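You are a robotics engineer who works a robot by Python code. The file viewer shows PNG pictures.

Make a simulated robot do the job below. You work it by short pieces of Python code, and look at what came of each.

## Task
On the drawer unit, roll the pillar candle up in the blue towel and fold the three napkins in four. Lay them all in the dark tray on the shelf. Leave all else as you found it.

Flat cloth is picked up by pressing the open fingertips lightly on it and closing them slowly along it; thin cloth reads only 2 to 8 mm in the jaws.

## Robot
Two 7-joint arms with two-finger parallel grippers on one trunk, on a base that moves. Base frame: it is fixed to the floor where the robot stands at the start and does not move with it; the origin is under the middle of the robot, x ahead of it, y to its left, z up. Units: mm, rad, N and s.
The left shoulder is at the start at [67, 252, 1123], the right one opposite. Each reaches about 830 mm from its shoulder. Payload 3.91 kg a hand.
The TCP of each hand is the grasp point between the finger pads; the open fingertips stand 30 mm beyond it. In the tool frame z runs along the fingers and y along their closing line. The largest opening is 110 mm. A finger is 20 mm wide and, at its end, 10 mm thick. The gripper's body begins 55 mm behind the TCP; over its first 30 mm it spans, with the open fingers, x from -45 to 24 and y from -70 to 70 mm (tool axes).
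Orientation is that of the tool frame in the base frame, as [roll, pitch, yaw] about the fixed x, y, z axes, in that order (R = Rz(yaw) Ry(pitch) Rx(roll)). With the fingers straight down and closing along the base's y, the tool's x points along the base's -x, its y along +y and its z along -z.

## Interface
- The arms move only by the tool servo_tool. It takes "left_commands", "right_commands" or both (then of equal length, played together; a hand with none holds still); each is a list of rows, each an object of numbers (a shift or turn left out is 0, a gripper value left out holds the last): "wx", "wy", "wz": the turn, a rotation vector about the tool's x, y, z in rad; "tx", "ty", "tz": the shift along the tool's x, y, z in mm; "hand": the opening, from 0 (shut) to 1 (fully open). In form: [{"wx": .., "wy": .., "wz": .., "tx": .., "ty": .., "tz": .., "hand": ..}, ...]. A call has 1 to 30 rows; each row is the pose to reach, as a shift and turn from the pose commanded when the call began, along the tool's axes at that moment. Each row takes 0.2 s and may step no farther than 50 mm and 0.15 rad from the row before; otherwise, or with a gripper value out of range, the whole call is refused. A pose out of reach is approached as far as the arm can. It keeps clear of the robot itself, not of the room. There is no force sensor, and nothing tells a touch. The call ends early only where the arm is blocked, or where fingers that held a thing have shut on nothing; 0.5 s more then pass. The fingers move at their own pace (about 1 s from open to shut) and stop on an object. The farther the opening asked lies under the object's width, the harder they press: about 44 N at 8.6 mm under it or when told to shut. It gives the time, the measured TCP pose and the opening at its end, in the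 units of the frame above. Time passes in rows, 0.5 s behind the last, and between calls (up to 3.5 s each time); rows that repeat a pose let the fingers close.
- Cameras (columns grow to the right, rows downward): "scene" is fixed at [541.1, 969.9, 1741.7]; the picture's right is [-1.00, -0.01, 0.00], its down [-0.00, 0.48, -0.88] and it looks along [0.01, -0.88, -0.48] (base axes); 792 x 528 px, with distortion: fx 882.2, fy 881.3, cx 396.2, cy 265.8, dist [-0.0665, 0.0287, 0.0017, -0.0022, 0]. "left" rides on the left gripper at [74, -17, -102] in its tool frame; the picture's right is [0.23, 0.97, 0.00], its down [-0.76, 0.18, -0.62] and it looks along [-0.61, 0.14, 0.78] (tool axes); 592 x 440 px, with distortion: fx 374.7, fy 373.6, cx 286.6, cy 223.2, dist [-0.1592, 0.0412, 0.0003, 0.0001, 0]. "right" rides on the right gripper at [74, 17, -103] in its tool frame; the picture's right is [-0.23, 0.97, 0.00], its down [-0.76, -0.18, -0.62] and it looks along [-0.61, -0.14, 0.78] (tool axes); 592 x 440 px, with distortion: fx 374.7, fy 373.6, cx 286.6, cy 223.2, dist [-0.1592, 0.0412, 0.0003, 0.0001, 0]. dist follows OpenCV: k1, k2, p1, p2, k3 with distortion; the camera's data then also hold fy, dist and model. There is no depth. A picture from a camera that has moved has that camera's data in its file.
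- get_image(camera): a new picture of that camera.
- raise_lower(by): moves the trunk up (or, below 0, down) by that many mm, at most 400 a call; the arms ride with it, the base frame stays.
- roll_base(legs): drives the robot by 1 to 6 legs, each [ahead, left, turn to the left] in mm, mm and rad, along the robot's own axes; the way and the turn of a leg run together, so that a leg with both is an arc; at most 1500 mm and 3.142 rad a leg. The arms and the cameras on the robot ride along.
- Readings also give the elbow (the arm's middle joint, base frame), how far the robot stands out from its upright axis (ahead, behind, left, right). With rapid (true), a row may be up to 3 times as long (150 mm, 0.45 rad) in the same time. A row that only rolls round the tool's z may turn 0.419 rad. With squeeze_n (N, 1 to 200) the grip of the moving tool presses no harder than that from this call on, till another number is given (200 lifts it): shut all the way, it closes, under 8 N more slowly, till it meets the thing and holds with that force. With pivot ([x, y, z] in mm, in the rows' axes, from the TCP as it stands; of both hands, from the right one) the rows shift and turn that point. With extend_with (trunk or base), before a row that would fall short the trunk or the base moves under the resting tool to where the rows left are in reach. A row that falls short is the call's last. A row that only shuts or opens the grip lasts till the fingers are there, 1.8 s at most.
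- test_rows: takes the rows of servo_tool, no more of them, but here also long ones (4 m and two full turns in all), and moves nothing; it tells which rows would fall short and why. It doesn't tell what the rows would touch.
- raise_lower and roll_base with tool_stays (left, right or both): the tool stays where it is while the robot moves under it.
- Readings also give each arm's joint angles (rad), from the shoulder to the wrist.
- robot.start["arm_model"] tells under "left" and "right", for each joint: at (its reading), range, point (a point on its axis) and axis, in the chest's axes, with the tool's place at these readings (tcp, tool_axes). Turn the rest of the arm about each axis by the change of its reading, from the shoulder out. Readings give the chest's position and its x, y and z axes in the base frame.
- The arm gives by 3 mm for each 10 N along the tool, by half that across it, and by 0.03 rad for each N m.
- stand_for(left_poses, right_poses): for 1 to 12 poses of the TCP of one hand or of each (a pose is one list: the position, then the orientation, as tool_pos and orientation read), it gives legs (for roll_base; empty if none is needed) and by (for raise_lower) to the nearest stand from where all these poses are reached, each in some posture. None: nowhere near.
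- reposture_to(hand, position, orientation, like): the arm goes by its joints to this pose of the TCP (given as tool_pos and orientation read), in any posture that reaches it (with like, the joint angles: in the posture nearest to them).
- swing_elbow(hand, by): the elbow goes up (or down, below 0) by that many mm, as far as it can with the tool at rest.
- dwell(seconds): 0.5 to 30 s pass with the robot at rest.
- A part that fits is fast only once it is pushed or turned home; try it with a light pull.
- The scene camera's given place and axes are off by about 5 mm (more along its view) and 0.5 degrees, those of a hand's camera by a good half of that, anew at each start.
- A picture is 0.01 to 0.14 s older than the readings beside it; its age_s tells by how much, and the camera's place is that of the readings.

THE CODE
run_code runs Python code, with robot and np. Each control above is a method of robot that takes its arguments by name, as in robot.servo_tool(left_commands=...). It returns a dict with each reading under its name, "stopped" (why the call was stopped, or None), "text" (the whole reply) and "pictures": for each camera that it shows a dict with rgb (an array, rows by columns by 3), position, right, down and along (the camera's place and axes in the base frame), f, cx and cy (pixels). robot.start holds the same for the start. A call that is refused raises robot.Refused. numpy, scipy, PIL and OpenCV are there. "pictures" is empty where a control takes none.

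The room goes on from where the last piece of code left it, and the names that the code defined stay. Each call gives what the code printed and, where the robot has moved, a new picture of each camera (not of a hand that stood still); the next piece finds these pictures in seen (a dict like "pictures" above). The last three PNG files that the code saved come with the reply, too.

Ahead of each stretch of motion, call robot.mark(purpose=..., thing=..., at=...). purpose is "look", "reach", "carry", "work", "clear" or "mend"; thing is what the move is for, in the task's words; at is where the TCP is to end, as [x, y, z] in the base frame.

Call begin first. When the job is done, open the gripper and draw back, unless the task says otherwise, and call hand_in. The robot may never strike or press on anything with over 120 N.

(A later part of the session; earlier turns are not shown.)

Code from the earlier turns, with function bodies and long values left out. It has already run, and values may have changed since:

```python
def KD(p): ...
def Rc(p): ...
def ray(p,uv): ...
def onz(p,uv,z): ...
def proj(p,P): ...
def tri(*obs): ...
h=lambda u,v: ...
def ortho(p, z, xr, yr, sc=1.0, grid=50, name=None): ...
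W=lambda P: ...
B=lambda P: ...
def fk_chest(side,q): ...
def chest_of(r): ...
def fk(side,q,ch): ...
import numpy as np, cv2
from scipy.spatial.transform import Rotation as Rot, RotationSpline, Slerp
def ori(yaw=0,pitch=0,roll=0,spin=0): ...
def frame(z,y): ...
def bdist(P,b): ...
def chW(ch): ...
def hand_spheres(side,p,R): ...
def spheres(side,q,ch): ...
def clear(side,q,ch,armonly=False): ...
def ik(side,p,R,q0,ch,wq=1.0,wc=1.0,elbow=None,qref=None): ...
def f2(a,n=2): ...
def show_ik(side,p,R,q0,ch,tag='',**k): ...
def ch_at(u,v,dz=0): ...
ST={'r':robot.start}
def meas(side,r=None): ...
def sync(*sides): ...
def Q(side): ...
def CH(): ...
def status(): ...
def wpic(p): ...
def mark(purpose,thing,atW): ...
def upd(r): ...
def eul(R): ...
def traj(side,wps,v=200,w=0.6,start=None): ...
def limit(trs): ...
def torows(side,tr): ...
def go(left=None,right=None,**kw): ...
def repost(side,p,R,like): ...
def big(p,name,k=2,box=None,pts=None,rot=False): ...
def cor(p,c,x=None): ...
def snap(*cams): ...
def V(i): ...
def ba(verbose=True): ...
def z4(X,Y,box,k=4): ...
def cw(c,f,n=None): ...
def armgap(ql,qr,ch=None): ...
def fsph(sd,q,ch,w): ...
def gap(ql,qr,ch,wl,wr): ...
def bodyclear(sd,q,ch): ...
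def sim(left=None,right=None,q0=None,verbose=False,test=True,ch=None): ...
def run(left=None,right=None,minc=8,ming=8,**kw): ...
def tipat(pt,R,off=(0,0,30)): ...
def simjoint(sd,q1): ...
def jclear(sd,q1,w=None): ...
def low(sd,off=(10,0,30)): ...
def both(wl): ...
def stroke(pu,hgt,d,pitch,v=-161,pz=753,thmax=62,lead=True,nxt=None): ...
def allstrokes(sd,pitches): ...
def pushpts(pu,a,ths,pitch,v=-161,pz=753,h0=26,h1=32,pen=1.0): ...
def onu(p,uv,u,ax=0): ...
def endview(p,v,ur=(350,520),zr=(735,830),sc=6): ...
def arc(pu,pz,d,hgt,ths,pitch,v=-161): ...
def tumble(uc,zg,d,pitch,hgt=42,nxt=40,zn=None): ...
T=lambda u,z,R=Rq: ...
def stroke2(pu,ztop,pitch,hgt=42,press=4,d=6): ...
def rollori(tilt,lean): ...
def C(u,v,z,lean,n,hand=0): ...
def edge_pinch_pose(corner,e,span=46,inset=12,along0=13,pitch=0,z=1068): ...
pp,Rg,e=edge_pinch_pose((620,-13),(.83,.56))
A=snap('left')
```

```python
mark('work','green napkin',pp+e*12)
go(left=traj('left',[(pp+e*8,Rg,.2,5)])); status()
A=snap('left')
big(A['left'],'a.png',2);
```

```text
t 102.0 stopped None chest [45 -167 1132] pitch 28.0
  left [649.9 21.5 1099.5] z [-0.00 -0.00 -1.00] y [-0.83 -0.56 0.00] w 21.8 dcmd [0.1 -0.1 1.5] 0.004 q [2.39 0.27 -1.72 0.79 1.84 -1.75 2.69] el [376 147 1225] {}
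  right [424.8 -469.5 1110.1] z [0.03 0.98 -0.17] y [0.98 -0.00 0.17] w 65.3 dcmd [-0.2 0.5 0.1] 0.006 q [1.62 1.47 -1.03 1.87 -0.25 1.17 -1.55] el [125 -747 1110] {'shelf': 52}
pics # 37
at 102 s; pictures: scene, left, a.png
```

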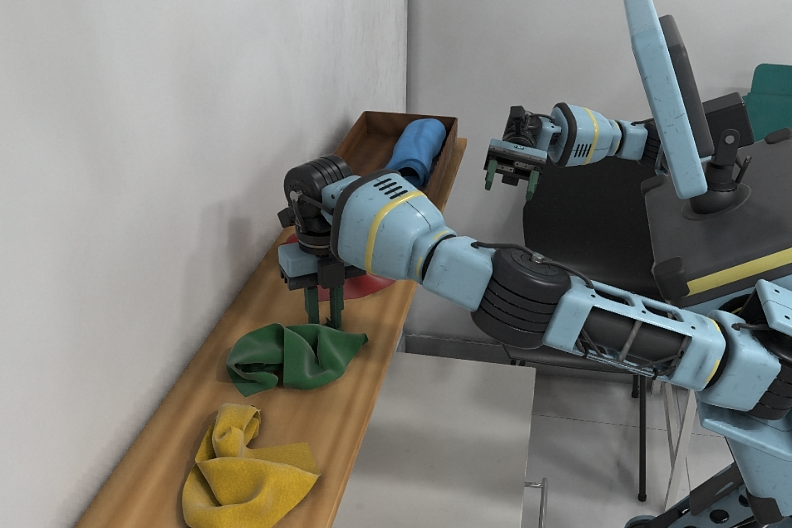

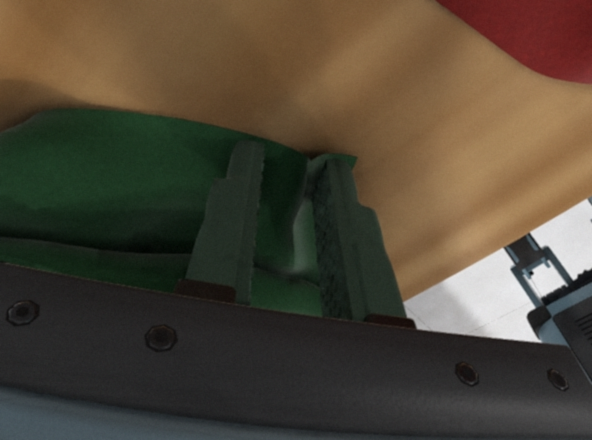

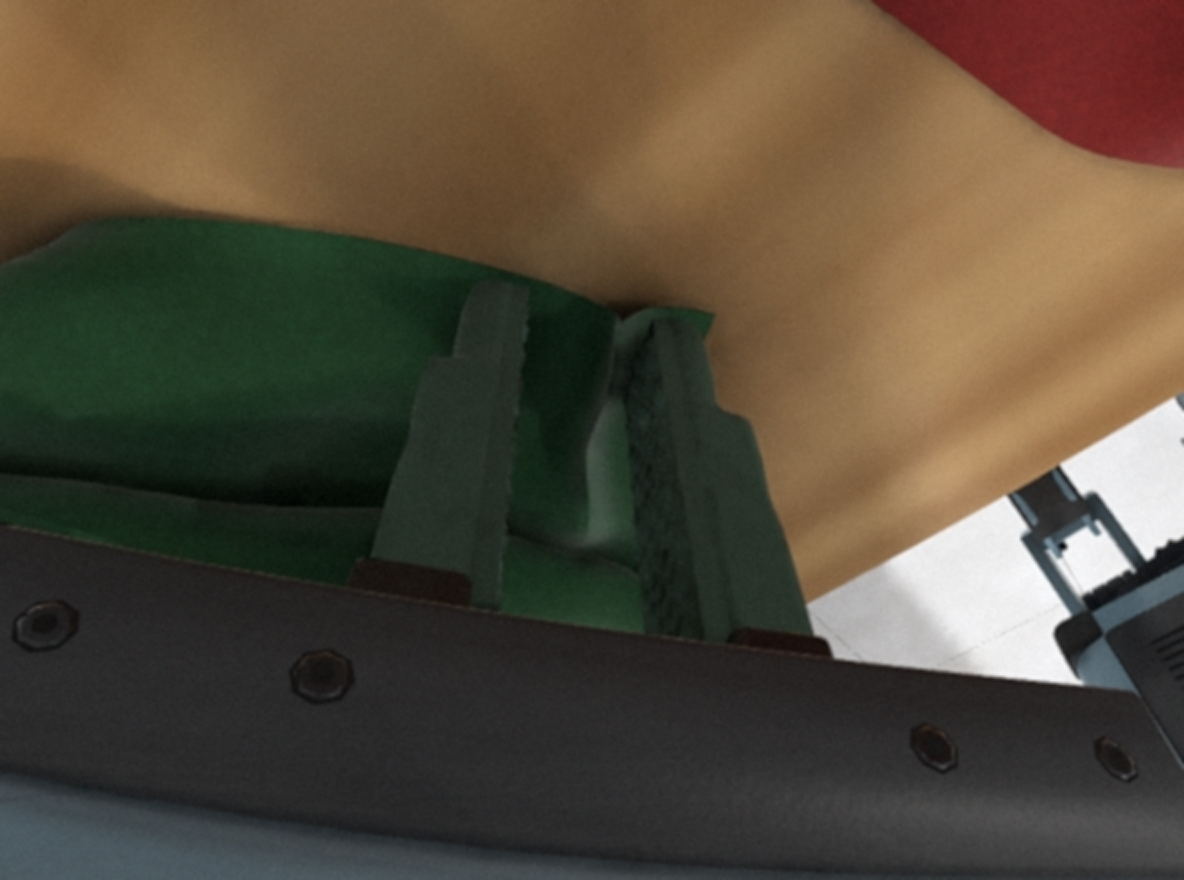

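```python
go(left=traj('left',[(pp+e*11,Rg,.1,2),(pp+e*12,Rg,0,1)]))
print(ST['r']['left_width'])
mark('carry','green napkin',[410,-80,1190])
go(left=traj('left',[(pp+e*12+[-8,3,45],Rg,0,2)])); status()
A=snap('left','scene')
big(A['left'],'a.png',2);
```

```text
2.6
t 108.7 stopped None chest [46 -166 1132] pitch 28.0
  left [645.3 26.6 1141.4] z [0.00 -0.00 -1.00] y [-0.83 -0.56 -0.00] w 2.6 dcmd [0.2 -0.2 -1.6] 0.003 q [2.44 0.25 -1.69 0.72 1.83 -1.83 2.65] el [371 138 1243] {}
  right [425.3 -469.4 1110.0] z [0.03 0.98 -0.17] y [0.98 -0.00 0.17] w 65.3 dcmd [0.3 0.6 0.0] 0.006 q [1.62 1.47 -1.03 1.87 -0.25 1.17 -1.55] el [125 -747 1110] {'shelf': 52}
pics # 38
at 109 s; pictures: scene, left, a.png
```

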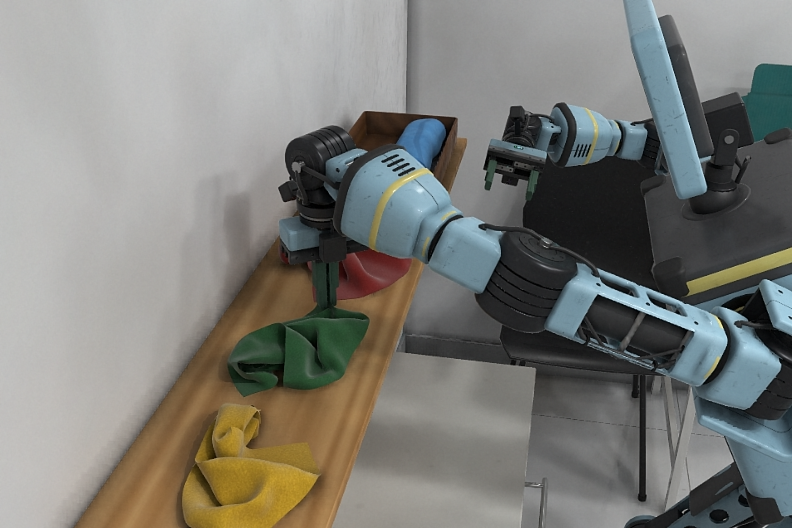

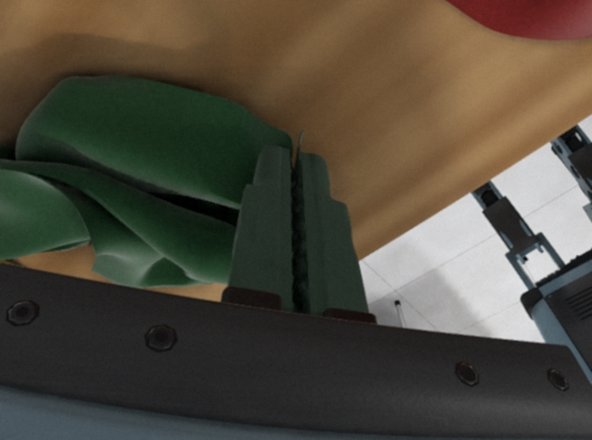

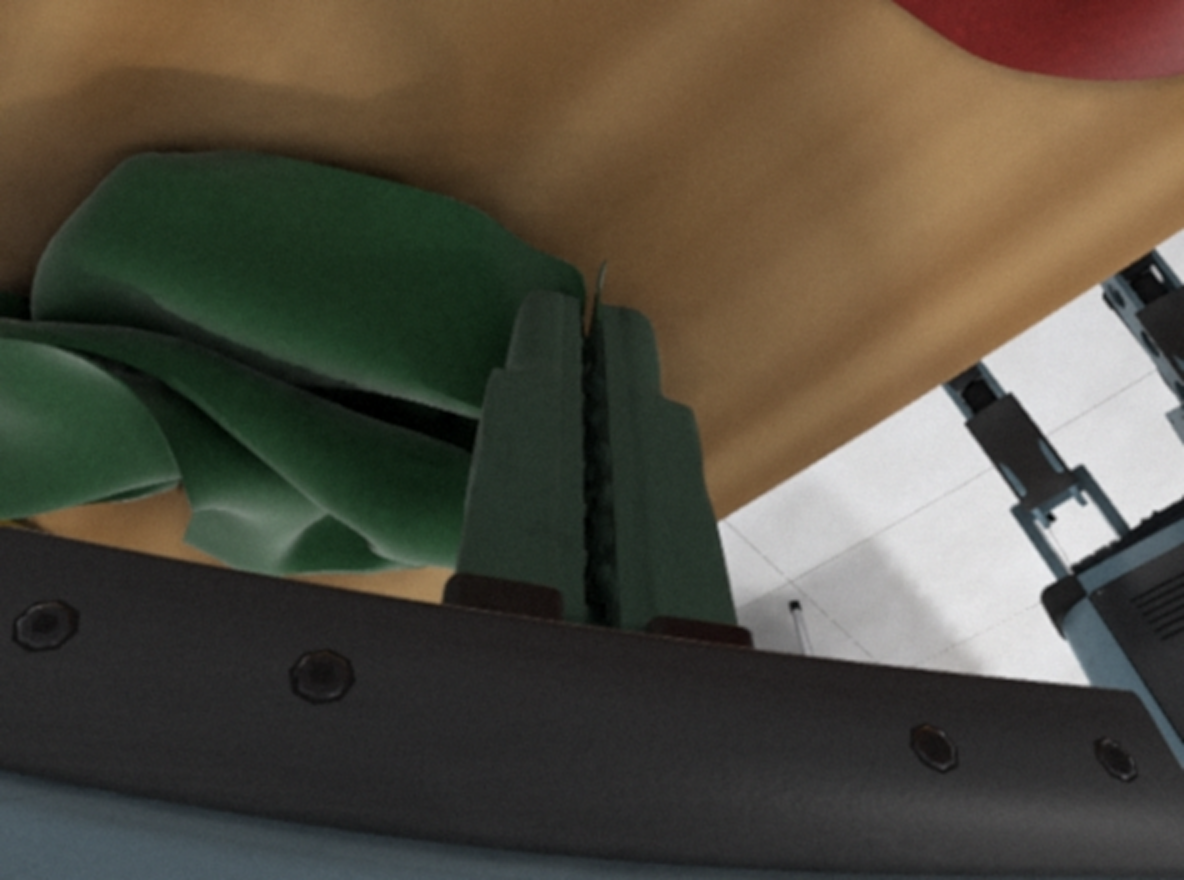

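```python
def lean(R,a): return Rot.from_euler('y',-a,degrees=True).as_matrix()@R
w=[([615,45,1230],lean(ori(105),12),0,4),([545,35,1280],lean(ori(70),22),0,5),([460,-20,1250],lean(ori(30),18),0,5),([425,-90,1195],lean(ori(0),10),0,5)]
tl=traj('left',w)
mark('carry','green napkin',tl[-1][0])
run(left=tl,minc=12)
A=snap()
big(A['right'],'a.png',2); big(A['scene'],'b.png',4,(380,150,620,528)); big(A['left'],'c.png',2);
```

```text
sim left 19 rows; end q [2.66 0.44 -1.49 1.76 2.01 -1.75 1.38] el [321 199 1302] err 0.0 margin (0.18, 6, 0) {'body': (46, 18)}
  arm gap (316, 18)
t 112.9 stopped None chest [46 -167 1132] pitch 28.0
  left [424.9 -89.5 1194.2] z [0.17 -0.00 -0.99] y [0.01 1.00 -0.00] w 2.6 dcmd [-0.1 0.5 -0.8] 0.005 q [2.62 0.43 -1.44 1.76 1.98 -1.78 1.39] el [328 200 1292] {}
  right [425.4 -469.5 1109.9] z [0.03 0.98 -0.17] y [0.98 -0.00 0.17] w 65.3 dcmd [0.4 0.5 -0.1] 0.006 q [1.62 1.47 -1.03 1.87 -0.25 1.17 -1.55] el [125 -747 1111] {'shelf': 51}
pics # 39
at 113 s; pictures: scene, left, a.png, b.png, c.png
```

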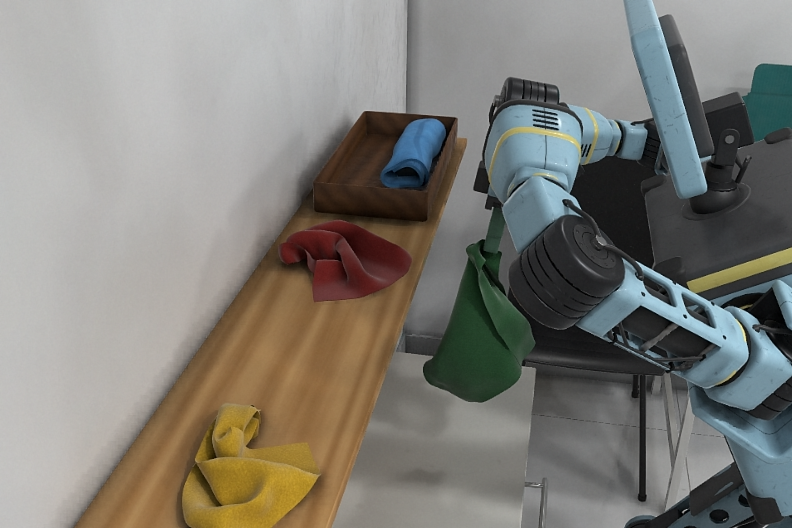

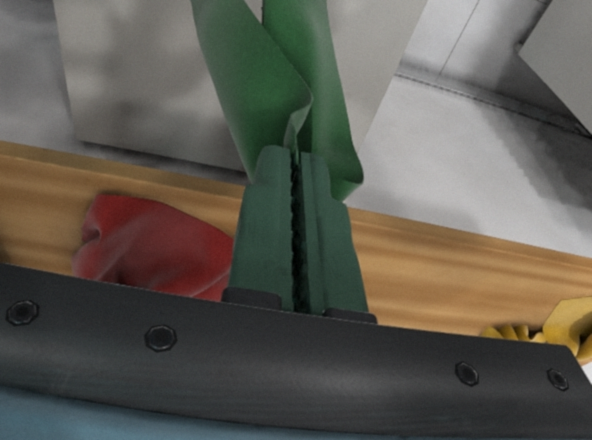

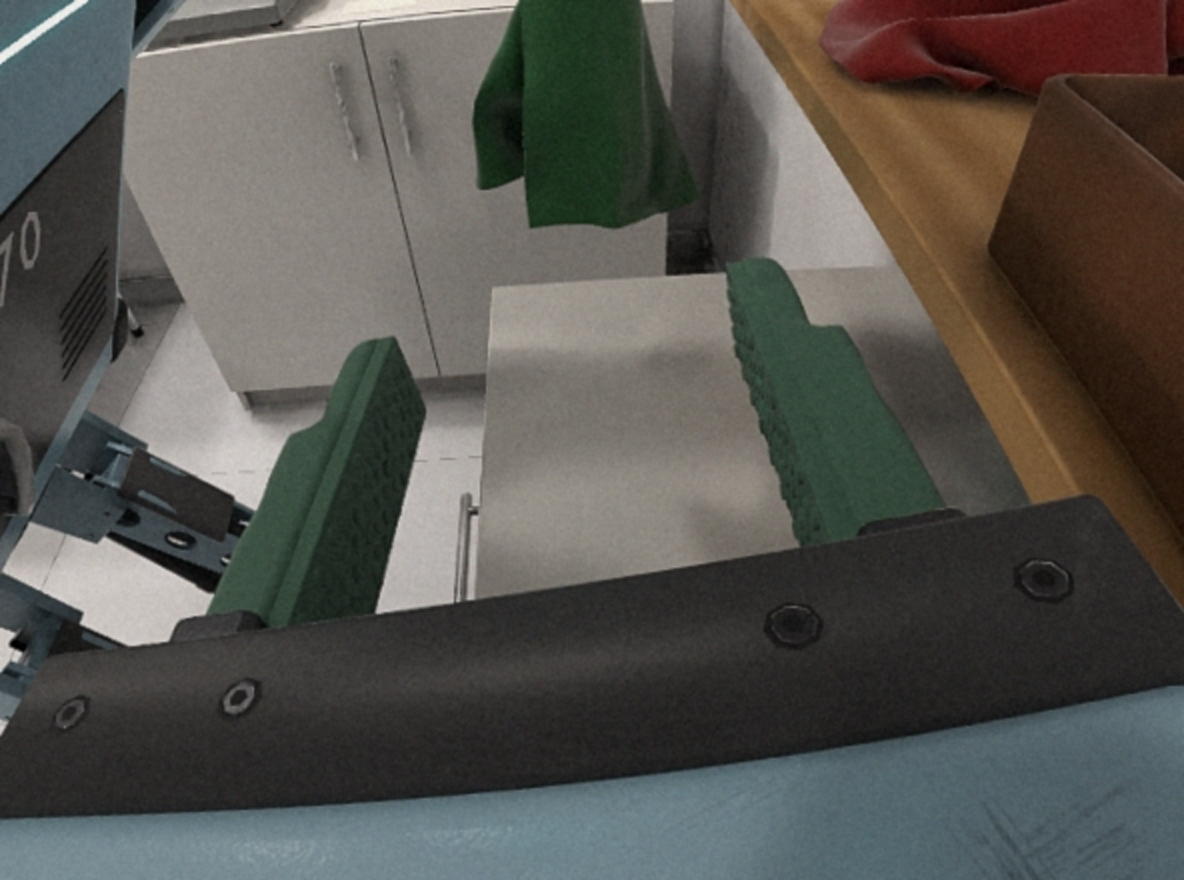

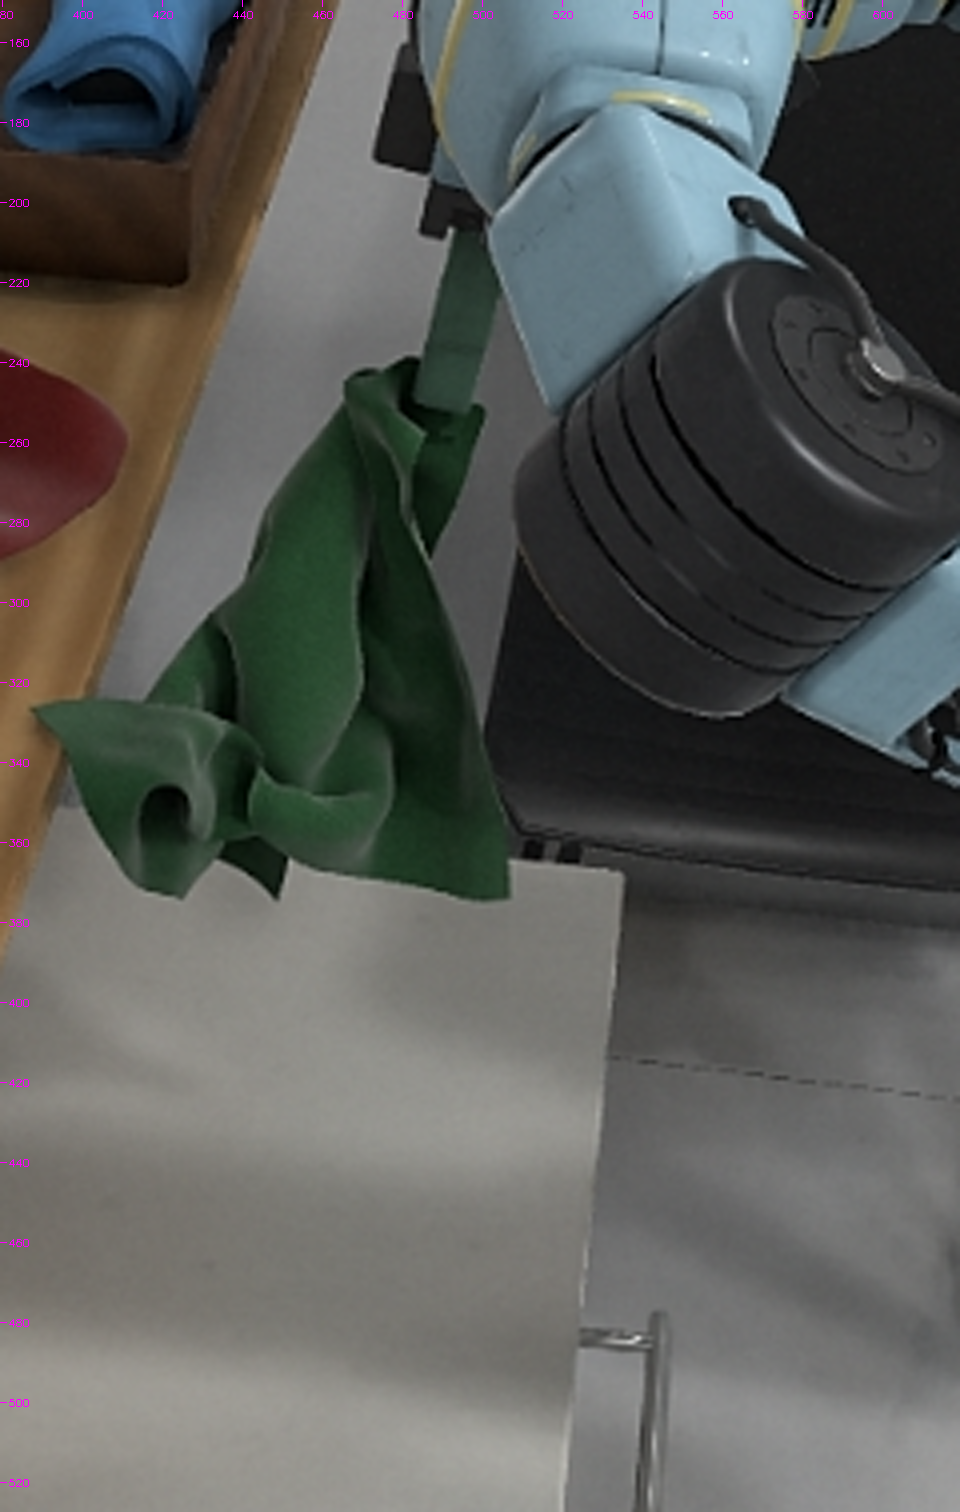

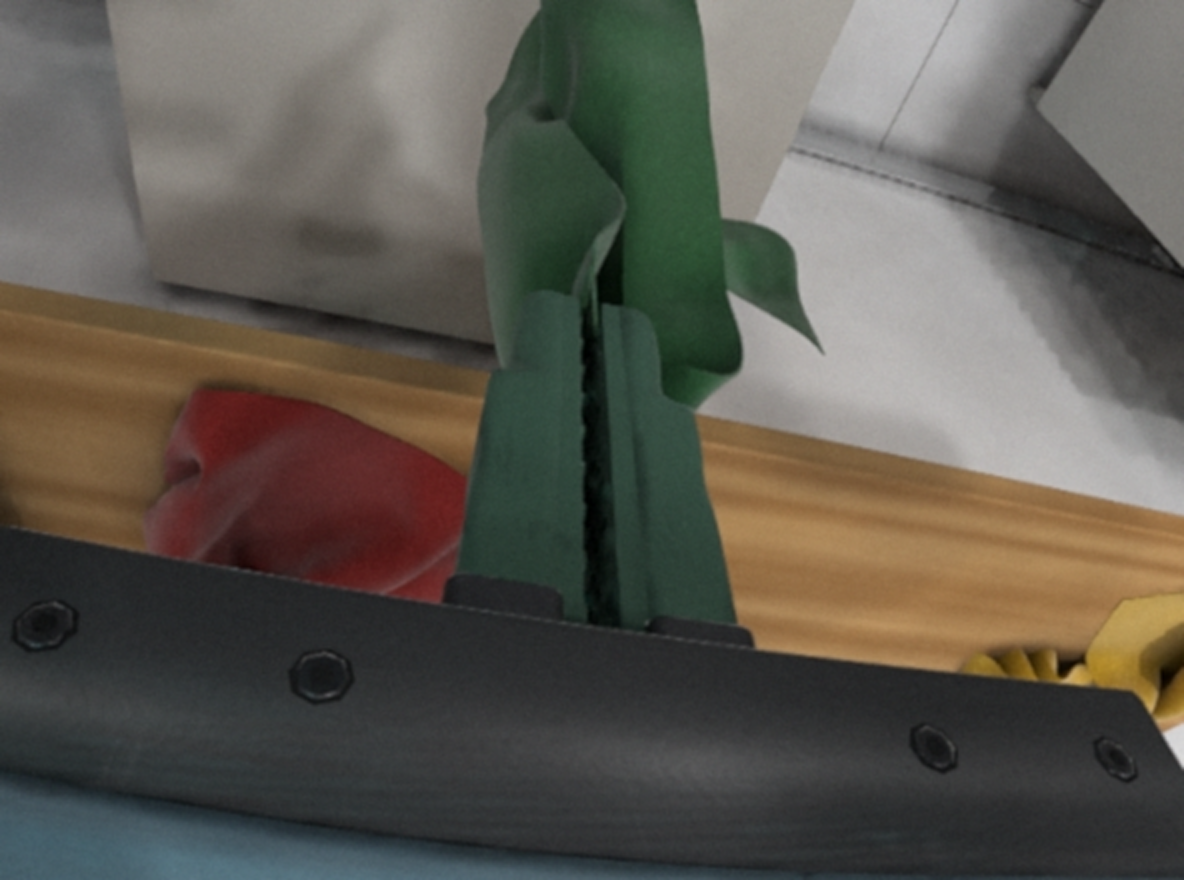

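```python
A=snap()
big(A['right'],'a.png',4,(180,0,420,200)); big(A['scene'],'b.png',5,(400,220,600,460)); big(A['left'],'c.png',2);
```

```text
pics # 40
at 117 s; pictures: a.png, b.png, c.png
```

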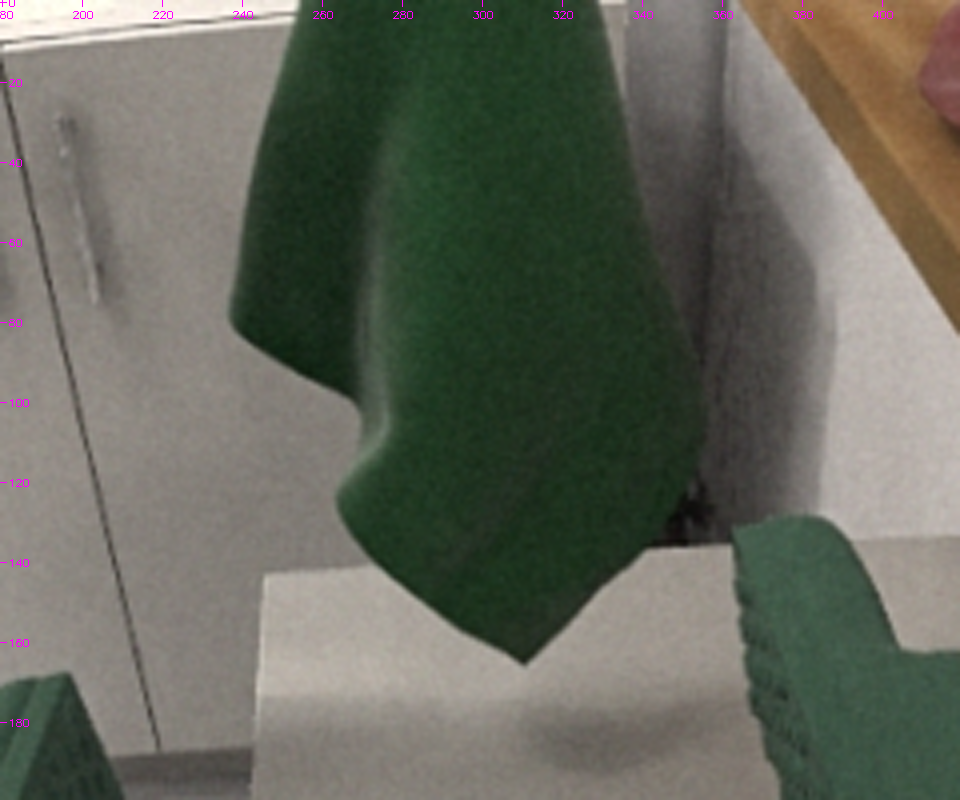

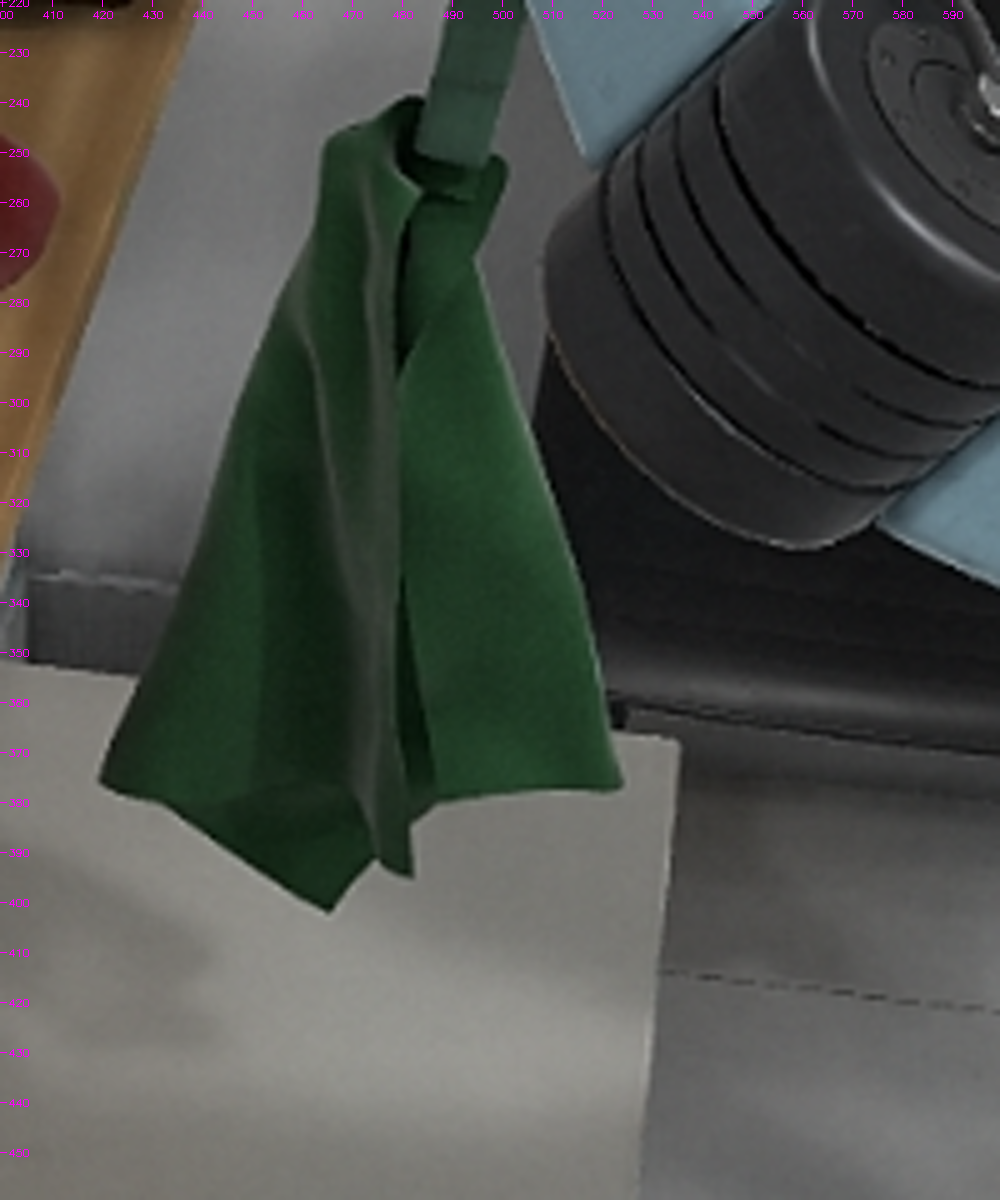

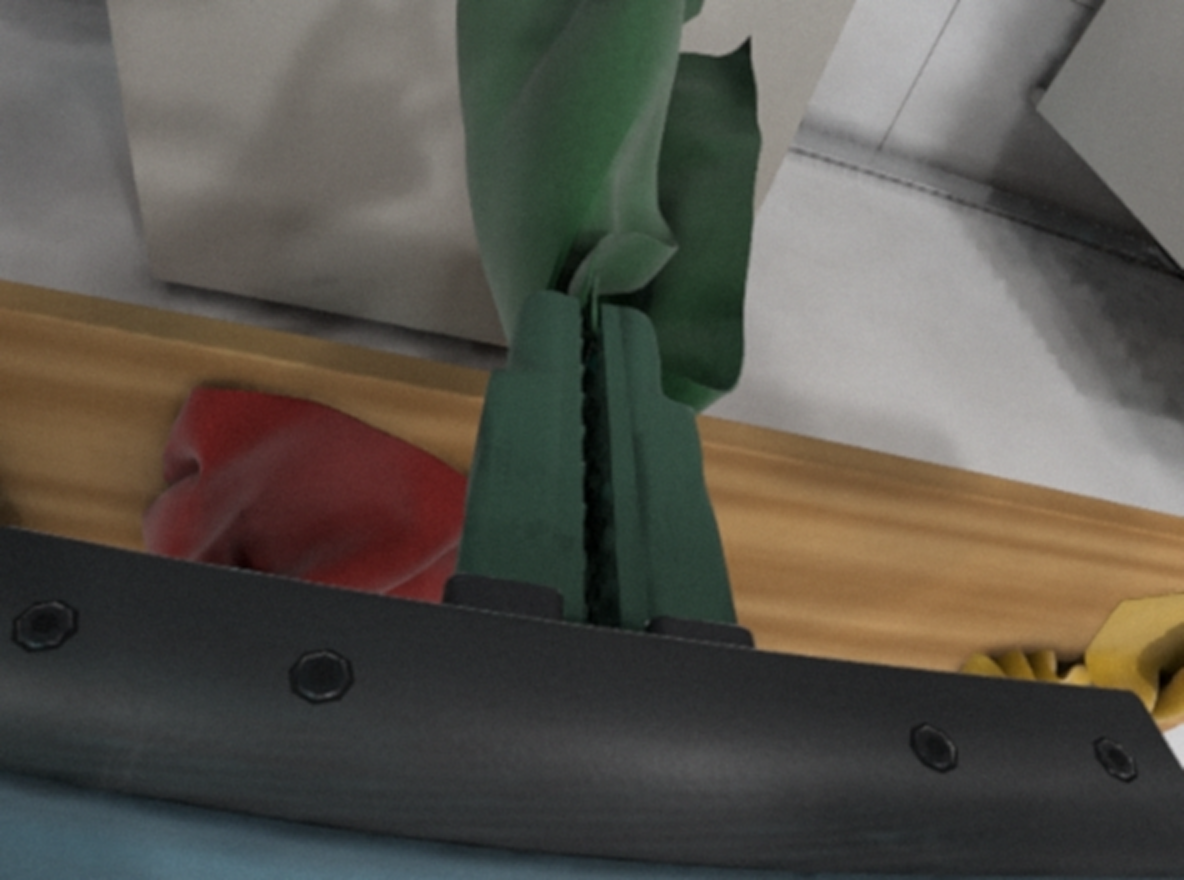

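```python
A2=snap()
print([np.abs(A2[c]['rgb'].astype(int)-A[c]['rgb']).mean().round(2) for c in A])
A=A2
big(A['right'],'a.png',4,(180,0,420,200)); big(A['scene'],'b.png',5,(400,220,600,460)); big(A['left'],'c.png',5,(200,0,420,220));
print('A',tri((A['scene'],(487,380)),(A['left'],(351,8))))
print('B',tri((A['scene'],(482.5,395)),(A['left'],(375,18))))
print('bottom',tri((A['scene'],(465.5,402)),(A['right'],(310.5,165.5))))
print('F',tri((A['scene'],(524,377)),(A['right'],(237,80))))
print('G',tri((A['scene'],(419.5,376)),(A['right'],(356,102))))
```

```text
pics # 41
[np.float64(1.23), np.float64(2.52), np.float64(3.8)]
A (array([420.6, -49.6, 961.9]), [0.3, 0.3])
B (array([425.1, -25.8, 951. ]), [1.1, 1.1])
bottom (array([ 461. , -137.9,  849.6]), [2.6, 2.6])
F (array([367.4, -71.7, 958.9]), [1.7, 1.7])
G (array([531.3, -93.9, 923.7]), [1.3, 1.3])
at 120 s; pictures: a.png, b.png, c.png
```

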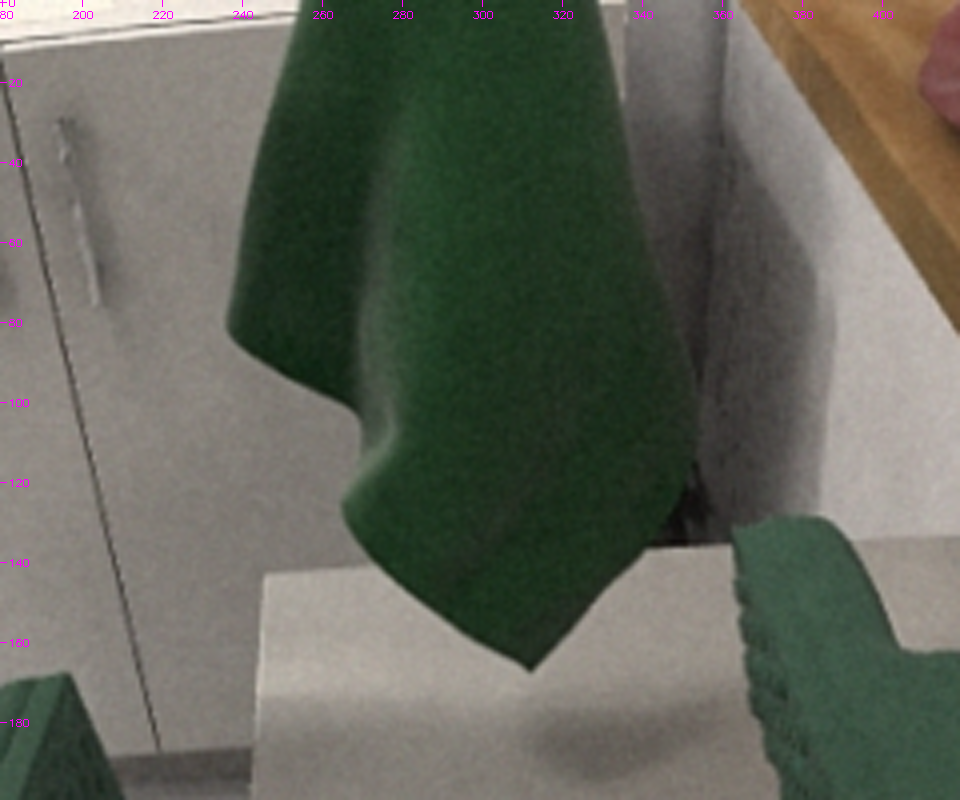

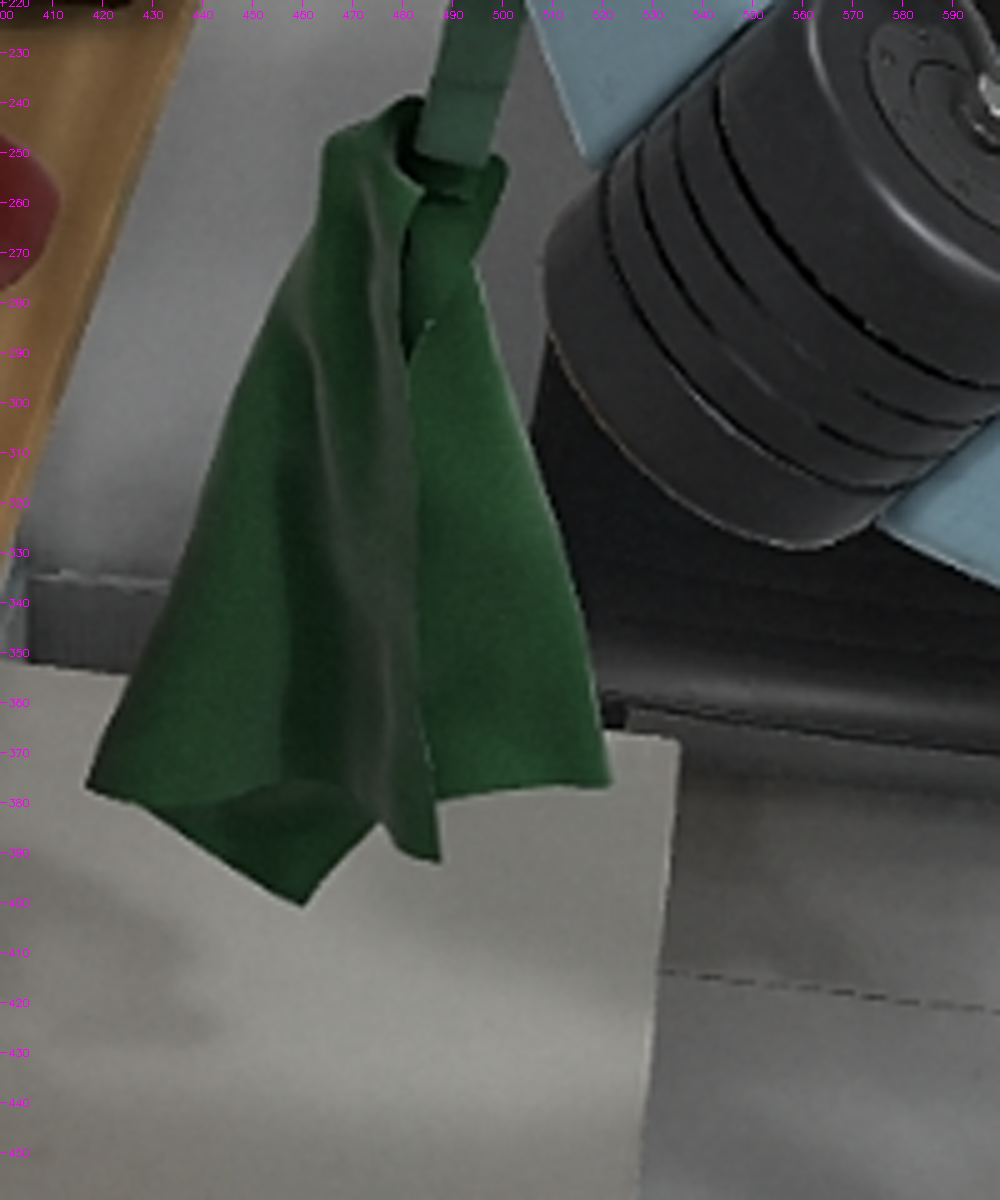

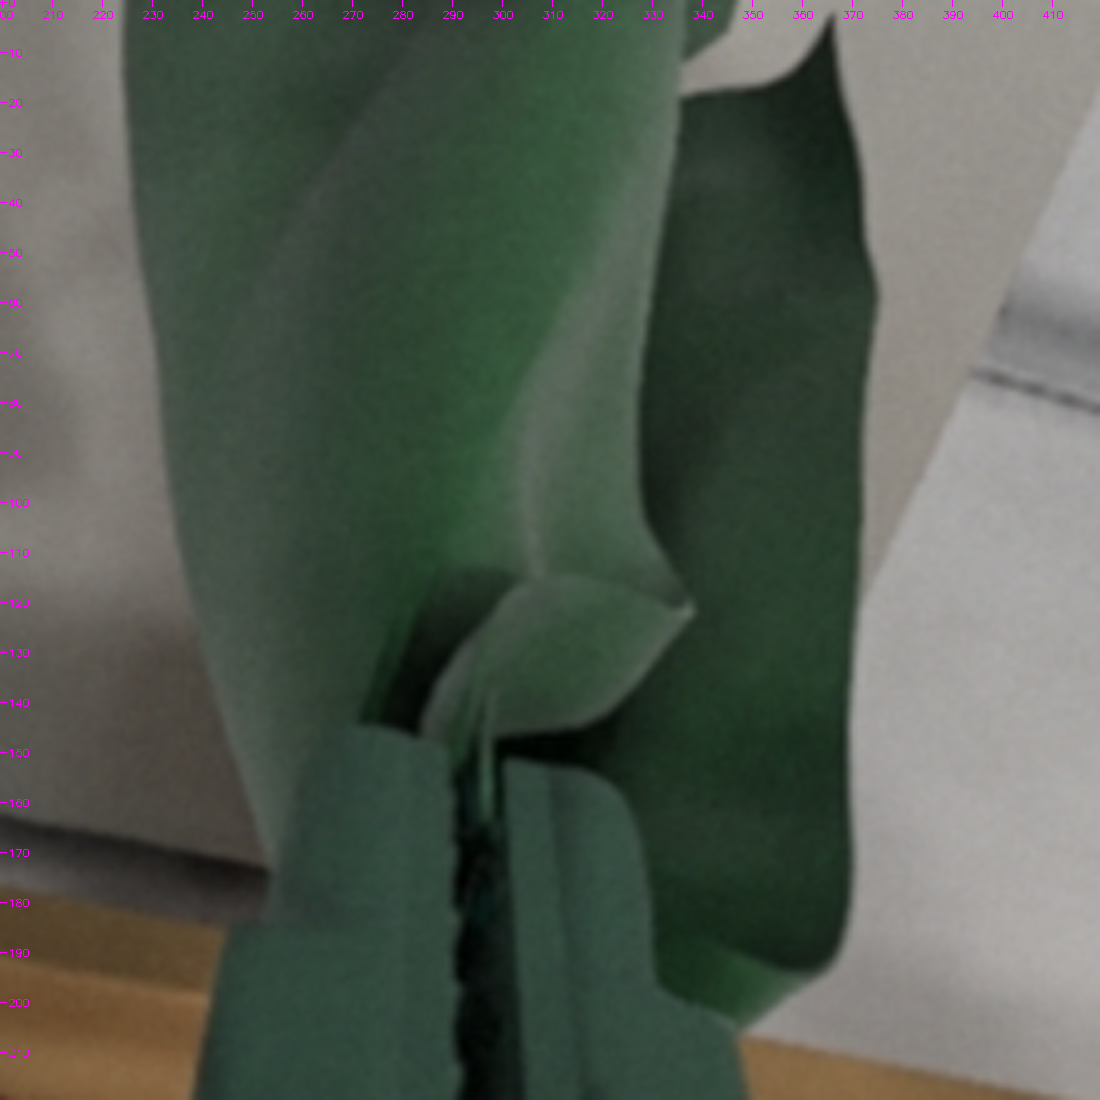

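```python
w=[]
for k,(y,l) in enumerate(((-35,9),(-105,6),(-175,4),(-208,3))):
    f=(k+1)/4; w.append((np.array([425,-90,1195])*(1-f)+np.array([425,-170,1180])*f,lean(ori(y),l),0,(6,9,9,6)[k]))
tl=traj('left',w)
trr=traj('right',[([415,-440,1010],rollori(80,5),.45,14),([410,-400,945],rollori(82,0),.45,12)])
mark('work','green napkin',tl[-1][0])
run(left=tl,right=trr,minc=12)
upd(robot.dwell(seconds=3))
A=snap()
big(A['right'],'a.png',2); big(A['scene'],'b.png',5,(400,200,600,440)); big(A['left'],'c.png',2);
```

```text
sim left 30 rows; end q [2.60 0.20 -1.47 1.55 2.05 -1.76 -2.21] el [348 122 1294] err 0.0 margin (0.23, 6, 0) {'body': (47, 2)}
sim right 30 rows; end q [1.36 1.33 -1.23 1.93 -0.26 0.94 -1.80] el [153 -734 1060] err 0.0 margin (0.58, 4, 22) {'shelf': (47, 2), 'tray': (64, 0)}
  arm gap (278, 29)
left hand would fall short: row 25, 26, 27, 28, 29, 30 (row 25: joint 1, 7 at its end (1 is at the shoulder); short by 2.0 mm and 1.344 rad; another posture of the arm reaches the last pose; with extend_with the robot looks for a place from which the rows are in reach)
Traceback (most recent call last):
  File "code78", line 8, in <module>
    run(left=tl,right=trr,minc=12)
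    ~~~^^^^^^^^^^^^^^^^^^^^^^^^^^^
RuntimeError: not run: check failed
at 120 s; pictures: scene
```

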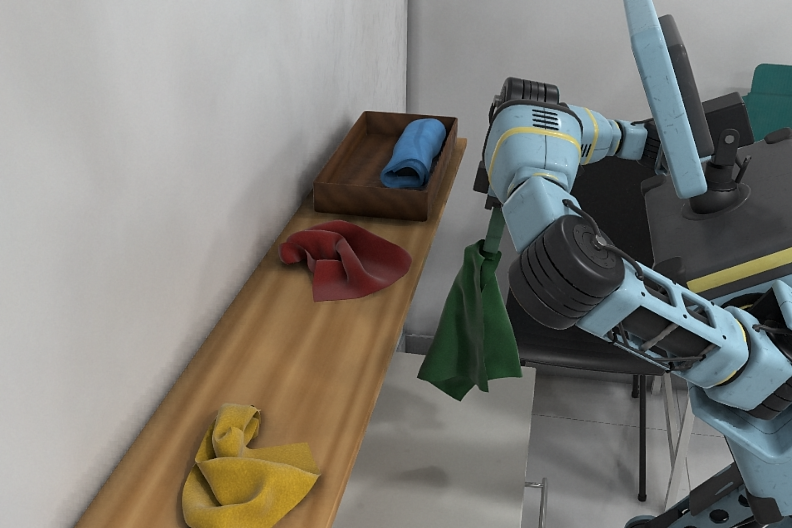

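```python
import inspect,glob
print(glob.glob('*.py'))
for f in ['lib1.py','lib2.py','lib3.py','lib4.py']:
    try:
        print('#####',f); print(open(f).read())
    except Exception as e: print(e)
status()
```

```text
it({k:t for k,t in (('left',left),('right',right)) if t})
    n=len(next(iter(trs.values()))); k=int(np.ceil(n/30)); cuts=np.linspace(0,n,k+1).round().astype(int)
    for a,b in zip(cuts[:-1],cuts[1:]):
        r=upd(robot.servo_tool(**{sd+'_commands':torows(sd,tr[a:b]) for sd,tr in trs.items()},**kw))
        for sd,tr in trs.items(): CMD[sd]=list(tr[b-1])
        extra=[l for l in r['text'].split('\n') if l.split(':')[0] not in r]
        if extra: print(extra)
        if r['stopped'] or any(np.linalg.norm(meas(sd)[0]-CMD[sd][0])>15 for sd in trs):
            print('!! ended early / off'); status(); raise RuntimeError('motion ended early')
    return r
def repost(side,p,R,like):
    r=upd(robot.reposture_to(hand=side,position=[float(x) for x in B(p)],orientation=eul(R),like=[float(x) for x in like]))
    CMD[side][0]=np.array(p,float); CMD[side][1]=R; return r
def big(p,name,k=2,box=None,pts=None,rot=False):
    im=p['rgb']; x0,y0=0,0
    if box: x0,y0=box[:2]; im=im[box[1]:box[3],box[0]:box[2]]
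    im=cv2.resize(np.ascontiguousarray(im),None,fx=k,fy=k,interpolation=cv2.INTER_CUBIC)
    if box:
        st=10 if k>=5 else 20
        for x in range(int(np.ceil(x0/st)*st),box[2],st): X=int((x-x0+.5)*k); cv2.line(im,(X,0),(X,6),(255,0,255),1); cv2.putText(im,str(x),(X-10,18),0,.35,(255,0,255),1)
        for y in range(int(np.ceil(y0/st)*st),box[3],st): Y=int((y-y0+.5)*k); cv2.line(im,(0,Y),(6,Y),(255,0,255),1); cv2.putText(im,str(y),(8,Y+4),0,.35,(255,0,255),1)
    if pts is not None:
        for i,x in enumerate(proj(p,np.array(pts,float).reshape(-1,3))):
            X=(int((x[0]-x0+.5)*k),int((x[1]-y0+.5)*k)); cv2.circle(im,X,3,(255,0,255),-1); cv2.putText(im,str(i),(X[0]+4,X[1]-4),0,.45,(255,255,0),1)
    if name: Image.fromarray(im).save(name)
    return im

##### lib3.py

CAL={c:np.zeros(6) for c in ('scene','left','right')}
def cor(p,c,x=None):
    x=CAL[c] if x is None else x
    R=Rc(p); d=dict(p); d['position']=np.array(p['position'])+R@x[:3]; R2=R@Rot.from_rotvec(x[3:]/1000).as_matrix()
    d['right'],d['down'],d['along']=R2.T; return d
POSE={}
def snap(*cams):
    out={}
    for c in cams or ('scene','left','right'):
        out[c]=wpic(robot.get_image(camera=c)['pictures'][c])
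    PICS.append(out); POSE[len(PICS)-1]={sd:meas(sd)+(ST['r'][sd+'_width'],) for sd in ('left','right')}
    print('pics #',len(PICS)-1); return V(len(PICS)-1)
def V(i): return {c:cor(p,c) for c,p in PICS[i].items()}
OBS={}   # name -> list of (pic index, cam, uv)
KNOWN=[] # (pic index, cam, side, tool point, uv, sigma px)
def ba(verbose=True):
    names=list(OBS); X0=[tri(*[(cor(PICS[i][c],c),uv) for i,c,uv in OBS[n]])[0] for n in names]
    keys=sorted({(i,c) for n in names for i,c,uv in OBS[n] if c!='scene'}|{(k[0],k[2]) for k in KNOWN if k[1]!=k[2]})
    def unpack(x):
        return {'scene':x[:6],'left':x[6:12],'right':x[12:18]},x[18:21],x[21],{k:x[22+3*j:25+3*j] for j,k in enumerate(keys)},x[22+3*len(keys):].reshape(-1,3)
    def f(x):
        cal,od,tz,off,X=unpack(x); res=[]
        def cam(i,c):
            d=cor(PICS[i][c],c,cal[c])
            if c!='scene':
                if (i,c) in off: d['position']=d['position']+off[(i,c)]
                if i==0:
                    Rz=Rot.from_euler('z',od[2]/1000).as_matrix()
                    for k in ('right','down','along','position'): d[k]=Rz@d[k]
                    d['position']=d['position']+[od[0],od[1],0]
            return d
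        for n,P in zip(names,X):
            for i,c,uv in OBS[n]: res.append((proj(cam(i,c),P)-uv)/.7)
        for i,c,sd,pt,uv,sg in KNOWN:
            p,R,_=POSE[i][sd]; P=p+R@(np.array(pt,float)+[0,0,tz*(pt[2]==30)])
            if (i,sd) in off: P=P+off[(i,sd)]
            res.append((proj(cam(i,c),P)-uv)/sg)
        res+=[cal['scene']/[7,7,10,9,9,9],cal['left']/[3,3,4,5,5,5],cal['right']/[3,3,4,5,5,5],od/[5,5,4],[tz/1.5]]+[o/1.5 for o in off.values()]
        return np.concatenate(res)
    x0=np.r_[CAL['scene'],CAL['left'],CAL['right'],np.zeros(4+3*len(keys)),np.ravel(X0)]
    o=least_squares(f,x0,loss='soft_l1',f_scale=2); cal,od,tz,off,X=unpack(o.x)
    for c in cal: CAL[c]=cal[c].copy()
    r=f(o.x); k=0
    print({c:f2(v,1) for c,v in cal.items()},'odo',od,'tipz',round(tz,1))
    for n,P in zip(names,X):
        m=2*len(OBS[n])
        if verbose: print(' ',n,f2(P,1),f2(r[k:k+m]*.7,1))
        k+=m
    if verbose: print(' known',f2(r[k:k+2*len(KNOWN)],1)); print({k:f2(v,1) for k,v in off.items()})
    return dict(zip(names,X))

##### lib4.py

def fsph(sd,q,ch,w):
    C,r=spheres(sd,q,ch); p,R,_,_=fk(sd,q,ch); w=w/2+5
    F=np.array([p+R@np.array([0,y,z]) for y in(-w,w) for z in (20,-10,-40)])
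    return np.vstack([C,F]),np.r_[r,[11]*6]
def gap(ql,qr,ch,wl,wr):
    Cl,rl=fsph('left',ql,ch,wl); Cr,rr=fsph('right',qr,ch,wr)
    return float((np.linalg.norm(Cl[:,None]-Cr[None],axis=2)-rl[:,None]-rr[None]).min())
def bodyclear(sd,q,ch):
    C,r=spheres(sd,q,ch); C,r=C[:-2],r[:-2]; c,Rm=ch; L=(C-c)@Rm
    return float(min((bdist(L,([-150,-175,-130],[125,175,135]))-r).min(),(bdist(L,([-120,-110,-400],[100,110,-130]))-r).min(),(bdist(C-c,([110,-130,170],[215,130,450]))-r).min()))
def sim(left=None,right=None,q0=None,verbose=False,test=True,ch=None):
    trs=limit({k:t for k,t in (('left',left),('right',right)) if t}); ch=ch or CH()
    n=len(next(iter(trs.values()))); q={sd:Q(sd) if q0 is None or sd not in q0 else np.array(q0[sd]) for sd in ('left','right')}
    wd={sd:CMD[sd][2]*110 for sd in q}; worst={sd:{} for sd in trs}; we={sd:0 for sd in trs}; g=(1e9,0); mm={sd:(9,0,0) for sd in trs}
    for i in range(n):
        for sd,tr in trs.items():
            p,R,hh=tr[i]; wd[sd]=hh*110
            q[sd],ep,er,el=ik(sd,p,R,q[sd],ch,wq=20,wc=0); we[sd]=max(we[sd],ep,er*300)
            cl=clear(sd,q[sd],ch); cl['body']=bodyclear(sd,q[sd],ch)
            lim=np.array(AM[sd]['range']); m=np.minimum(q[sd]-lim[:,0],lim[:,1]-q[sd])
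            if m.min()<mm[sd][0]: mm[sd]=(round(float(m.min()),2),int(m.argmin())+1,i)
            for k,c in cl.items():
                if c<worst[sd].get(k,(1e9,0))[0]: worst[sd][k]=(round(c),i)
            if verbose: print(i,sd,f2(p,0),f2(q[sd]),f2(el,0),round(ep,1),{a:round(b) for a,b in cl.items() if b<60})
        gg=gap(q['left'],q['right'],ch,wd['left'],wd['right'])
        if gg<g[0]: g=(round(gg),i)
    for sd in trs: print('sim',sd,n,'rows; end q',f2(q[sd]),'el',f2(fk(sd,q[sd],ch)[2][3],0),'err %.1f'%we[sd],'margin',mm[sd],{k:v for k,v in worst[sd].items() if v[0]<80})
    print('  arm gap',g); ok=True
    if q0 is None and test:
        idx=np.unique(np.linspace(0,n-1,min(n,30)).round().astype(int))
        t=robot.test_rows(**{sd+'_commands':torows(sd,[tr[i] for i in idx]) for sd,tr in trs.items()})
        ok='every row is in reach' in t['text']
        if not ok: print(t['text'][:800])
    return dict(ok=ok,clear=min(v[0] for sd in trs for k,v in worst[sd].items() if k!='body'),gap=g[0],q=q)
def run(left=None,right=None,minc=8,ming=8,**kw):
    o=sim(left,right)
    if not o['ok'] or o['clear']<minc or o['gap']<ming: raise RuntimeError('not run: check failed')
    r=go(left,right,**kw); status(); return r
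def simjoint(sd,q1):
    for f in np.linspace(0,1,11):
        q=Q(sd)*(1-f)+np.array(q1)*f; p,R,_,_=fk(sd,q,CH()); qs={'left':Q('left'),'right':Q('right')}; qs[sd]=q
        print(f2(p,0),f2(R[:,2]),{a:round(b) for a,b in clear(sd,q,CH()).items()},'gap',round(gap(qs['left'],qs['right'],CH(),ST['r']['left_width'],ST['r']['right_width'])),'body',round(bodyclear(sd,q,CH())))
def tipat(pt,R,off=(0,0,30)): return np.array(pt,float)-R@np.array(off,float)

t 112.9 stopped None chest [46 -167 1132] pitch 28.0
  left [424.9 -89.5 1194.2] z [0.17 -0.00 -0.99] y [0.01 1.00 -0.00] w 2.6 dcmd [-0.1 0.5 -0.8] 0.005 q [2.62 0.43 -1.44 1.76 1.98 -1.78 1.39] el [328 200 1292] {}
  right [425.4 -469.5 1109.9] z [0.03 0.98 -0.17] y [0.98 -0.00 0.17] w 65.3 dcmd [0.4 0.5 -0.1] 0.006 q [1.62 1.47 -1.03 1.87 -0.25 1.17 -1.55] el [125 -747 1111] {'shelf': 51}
at 120 s; pictures: none, as the robot has not moved
```

```python
A=snap()
big(A['scene'],'s.png',2); big(A['left'],'l.png',2); big(A['right'],'r.png',2)
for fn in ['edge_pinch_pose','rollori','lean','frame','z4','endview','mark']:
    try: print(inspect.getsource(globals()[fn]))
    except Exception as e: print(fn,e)
```

```text
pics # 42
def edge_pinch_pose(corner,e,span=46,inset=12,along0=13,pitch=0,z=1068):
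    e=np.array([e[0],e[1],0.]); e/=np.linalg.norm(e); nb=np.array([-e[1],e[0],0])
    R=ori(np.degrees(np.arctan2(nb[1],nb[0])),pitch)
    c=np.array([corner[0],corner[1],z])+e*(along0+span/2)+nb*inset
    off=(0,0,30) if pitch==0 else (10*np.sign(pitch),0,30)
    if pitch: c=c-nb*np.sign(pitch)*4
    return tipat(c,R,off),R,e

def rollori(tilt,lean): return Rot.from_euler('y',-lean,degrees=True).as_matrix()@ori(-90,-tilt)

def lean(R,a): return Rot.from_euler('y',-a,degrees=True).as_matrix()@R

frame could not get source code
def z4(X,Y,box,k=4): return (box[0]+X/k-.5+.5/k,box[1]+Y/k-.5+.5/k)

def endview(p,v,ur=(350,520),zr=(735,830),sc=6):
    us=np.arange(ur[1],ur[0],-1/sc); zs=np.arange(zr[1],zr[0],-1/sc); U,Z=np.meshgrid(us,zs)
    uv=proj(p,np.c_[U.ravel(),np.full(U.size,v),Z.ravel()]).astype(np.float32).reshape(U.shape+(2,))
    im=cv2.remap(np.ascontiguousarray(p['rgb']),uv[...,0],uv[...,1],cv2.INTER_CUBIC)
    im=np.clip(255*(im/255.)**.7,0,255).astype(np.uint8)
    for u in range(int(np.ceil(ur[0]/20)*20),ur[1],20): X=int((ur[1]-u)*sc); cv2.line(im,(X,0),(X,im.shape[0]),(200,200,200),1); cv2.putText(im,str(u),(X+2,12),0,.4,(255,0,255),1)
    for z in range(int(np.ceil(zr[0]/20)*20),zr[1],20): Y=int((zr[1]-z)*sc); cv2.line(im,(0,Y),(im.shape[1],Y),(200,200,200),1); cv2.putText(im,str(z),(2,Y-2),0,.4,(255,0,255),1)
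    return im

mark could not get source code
at 120 s; pictures: s.png, l.png, r.png
```

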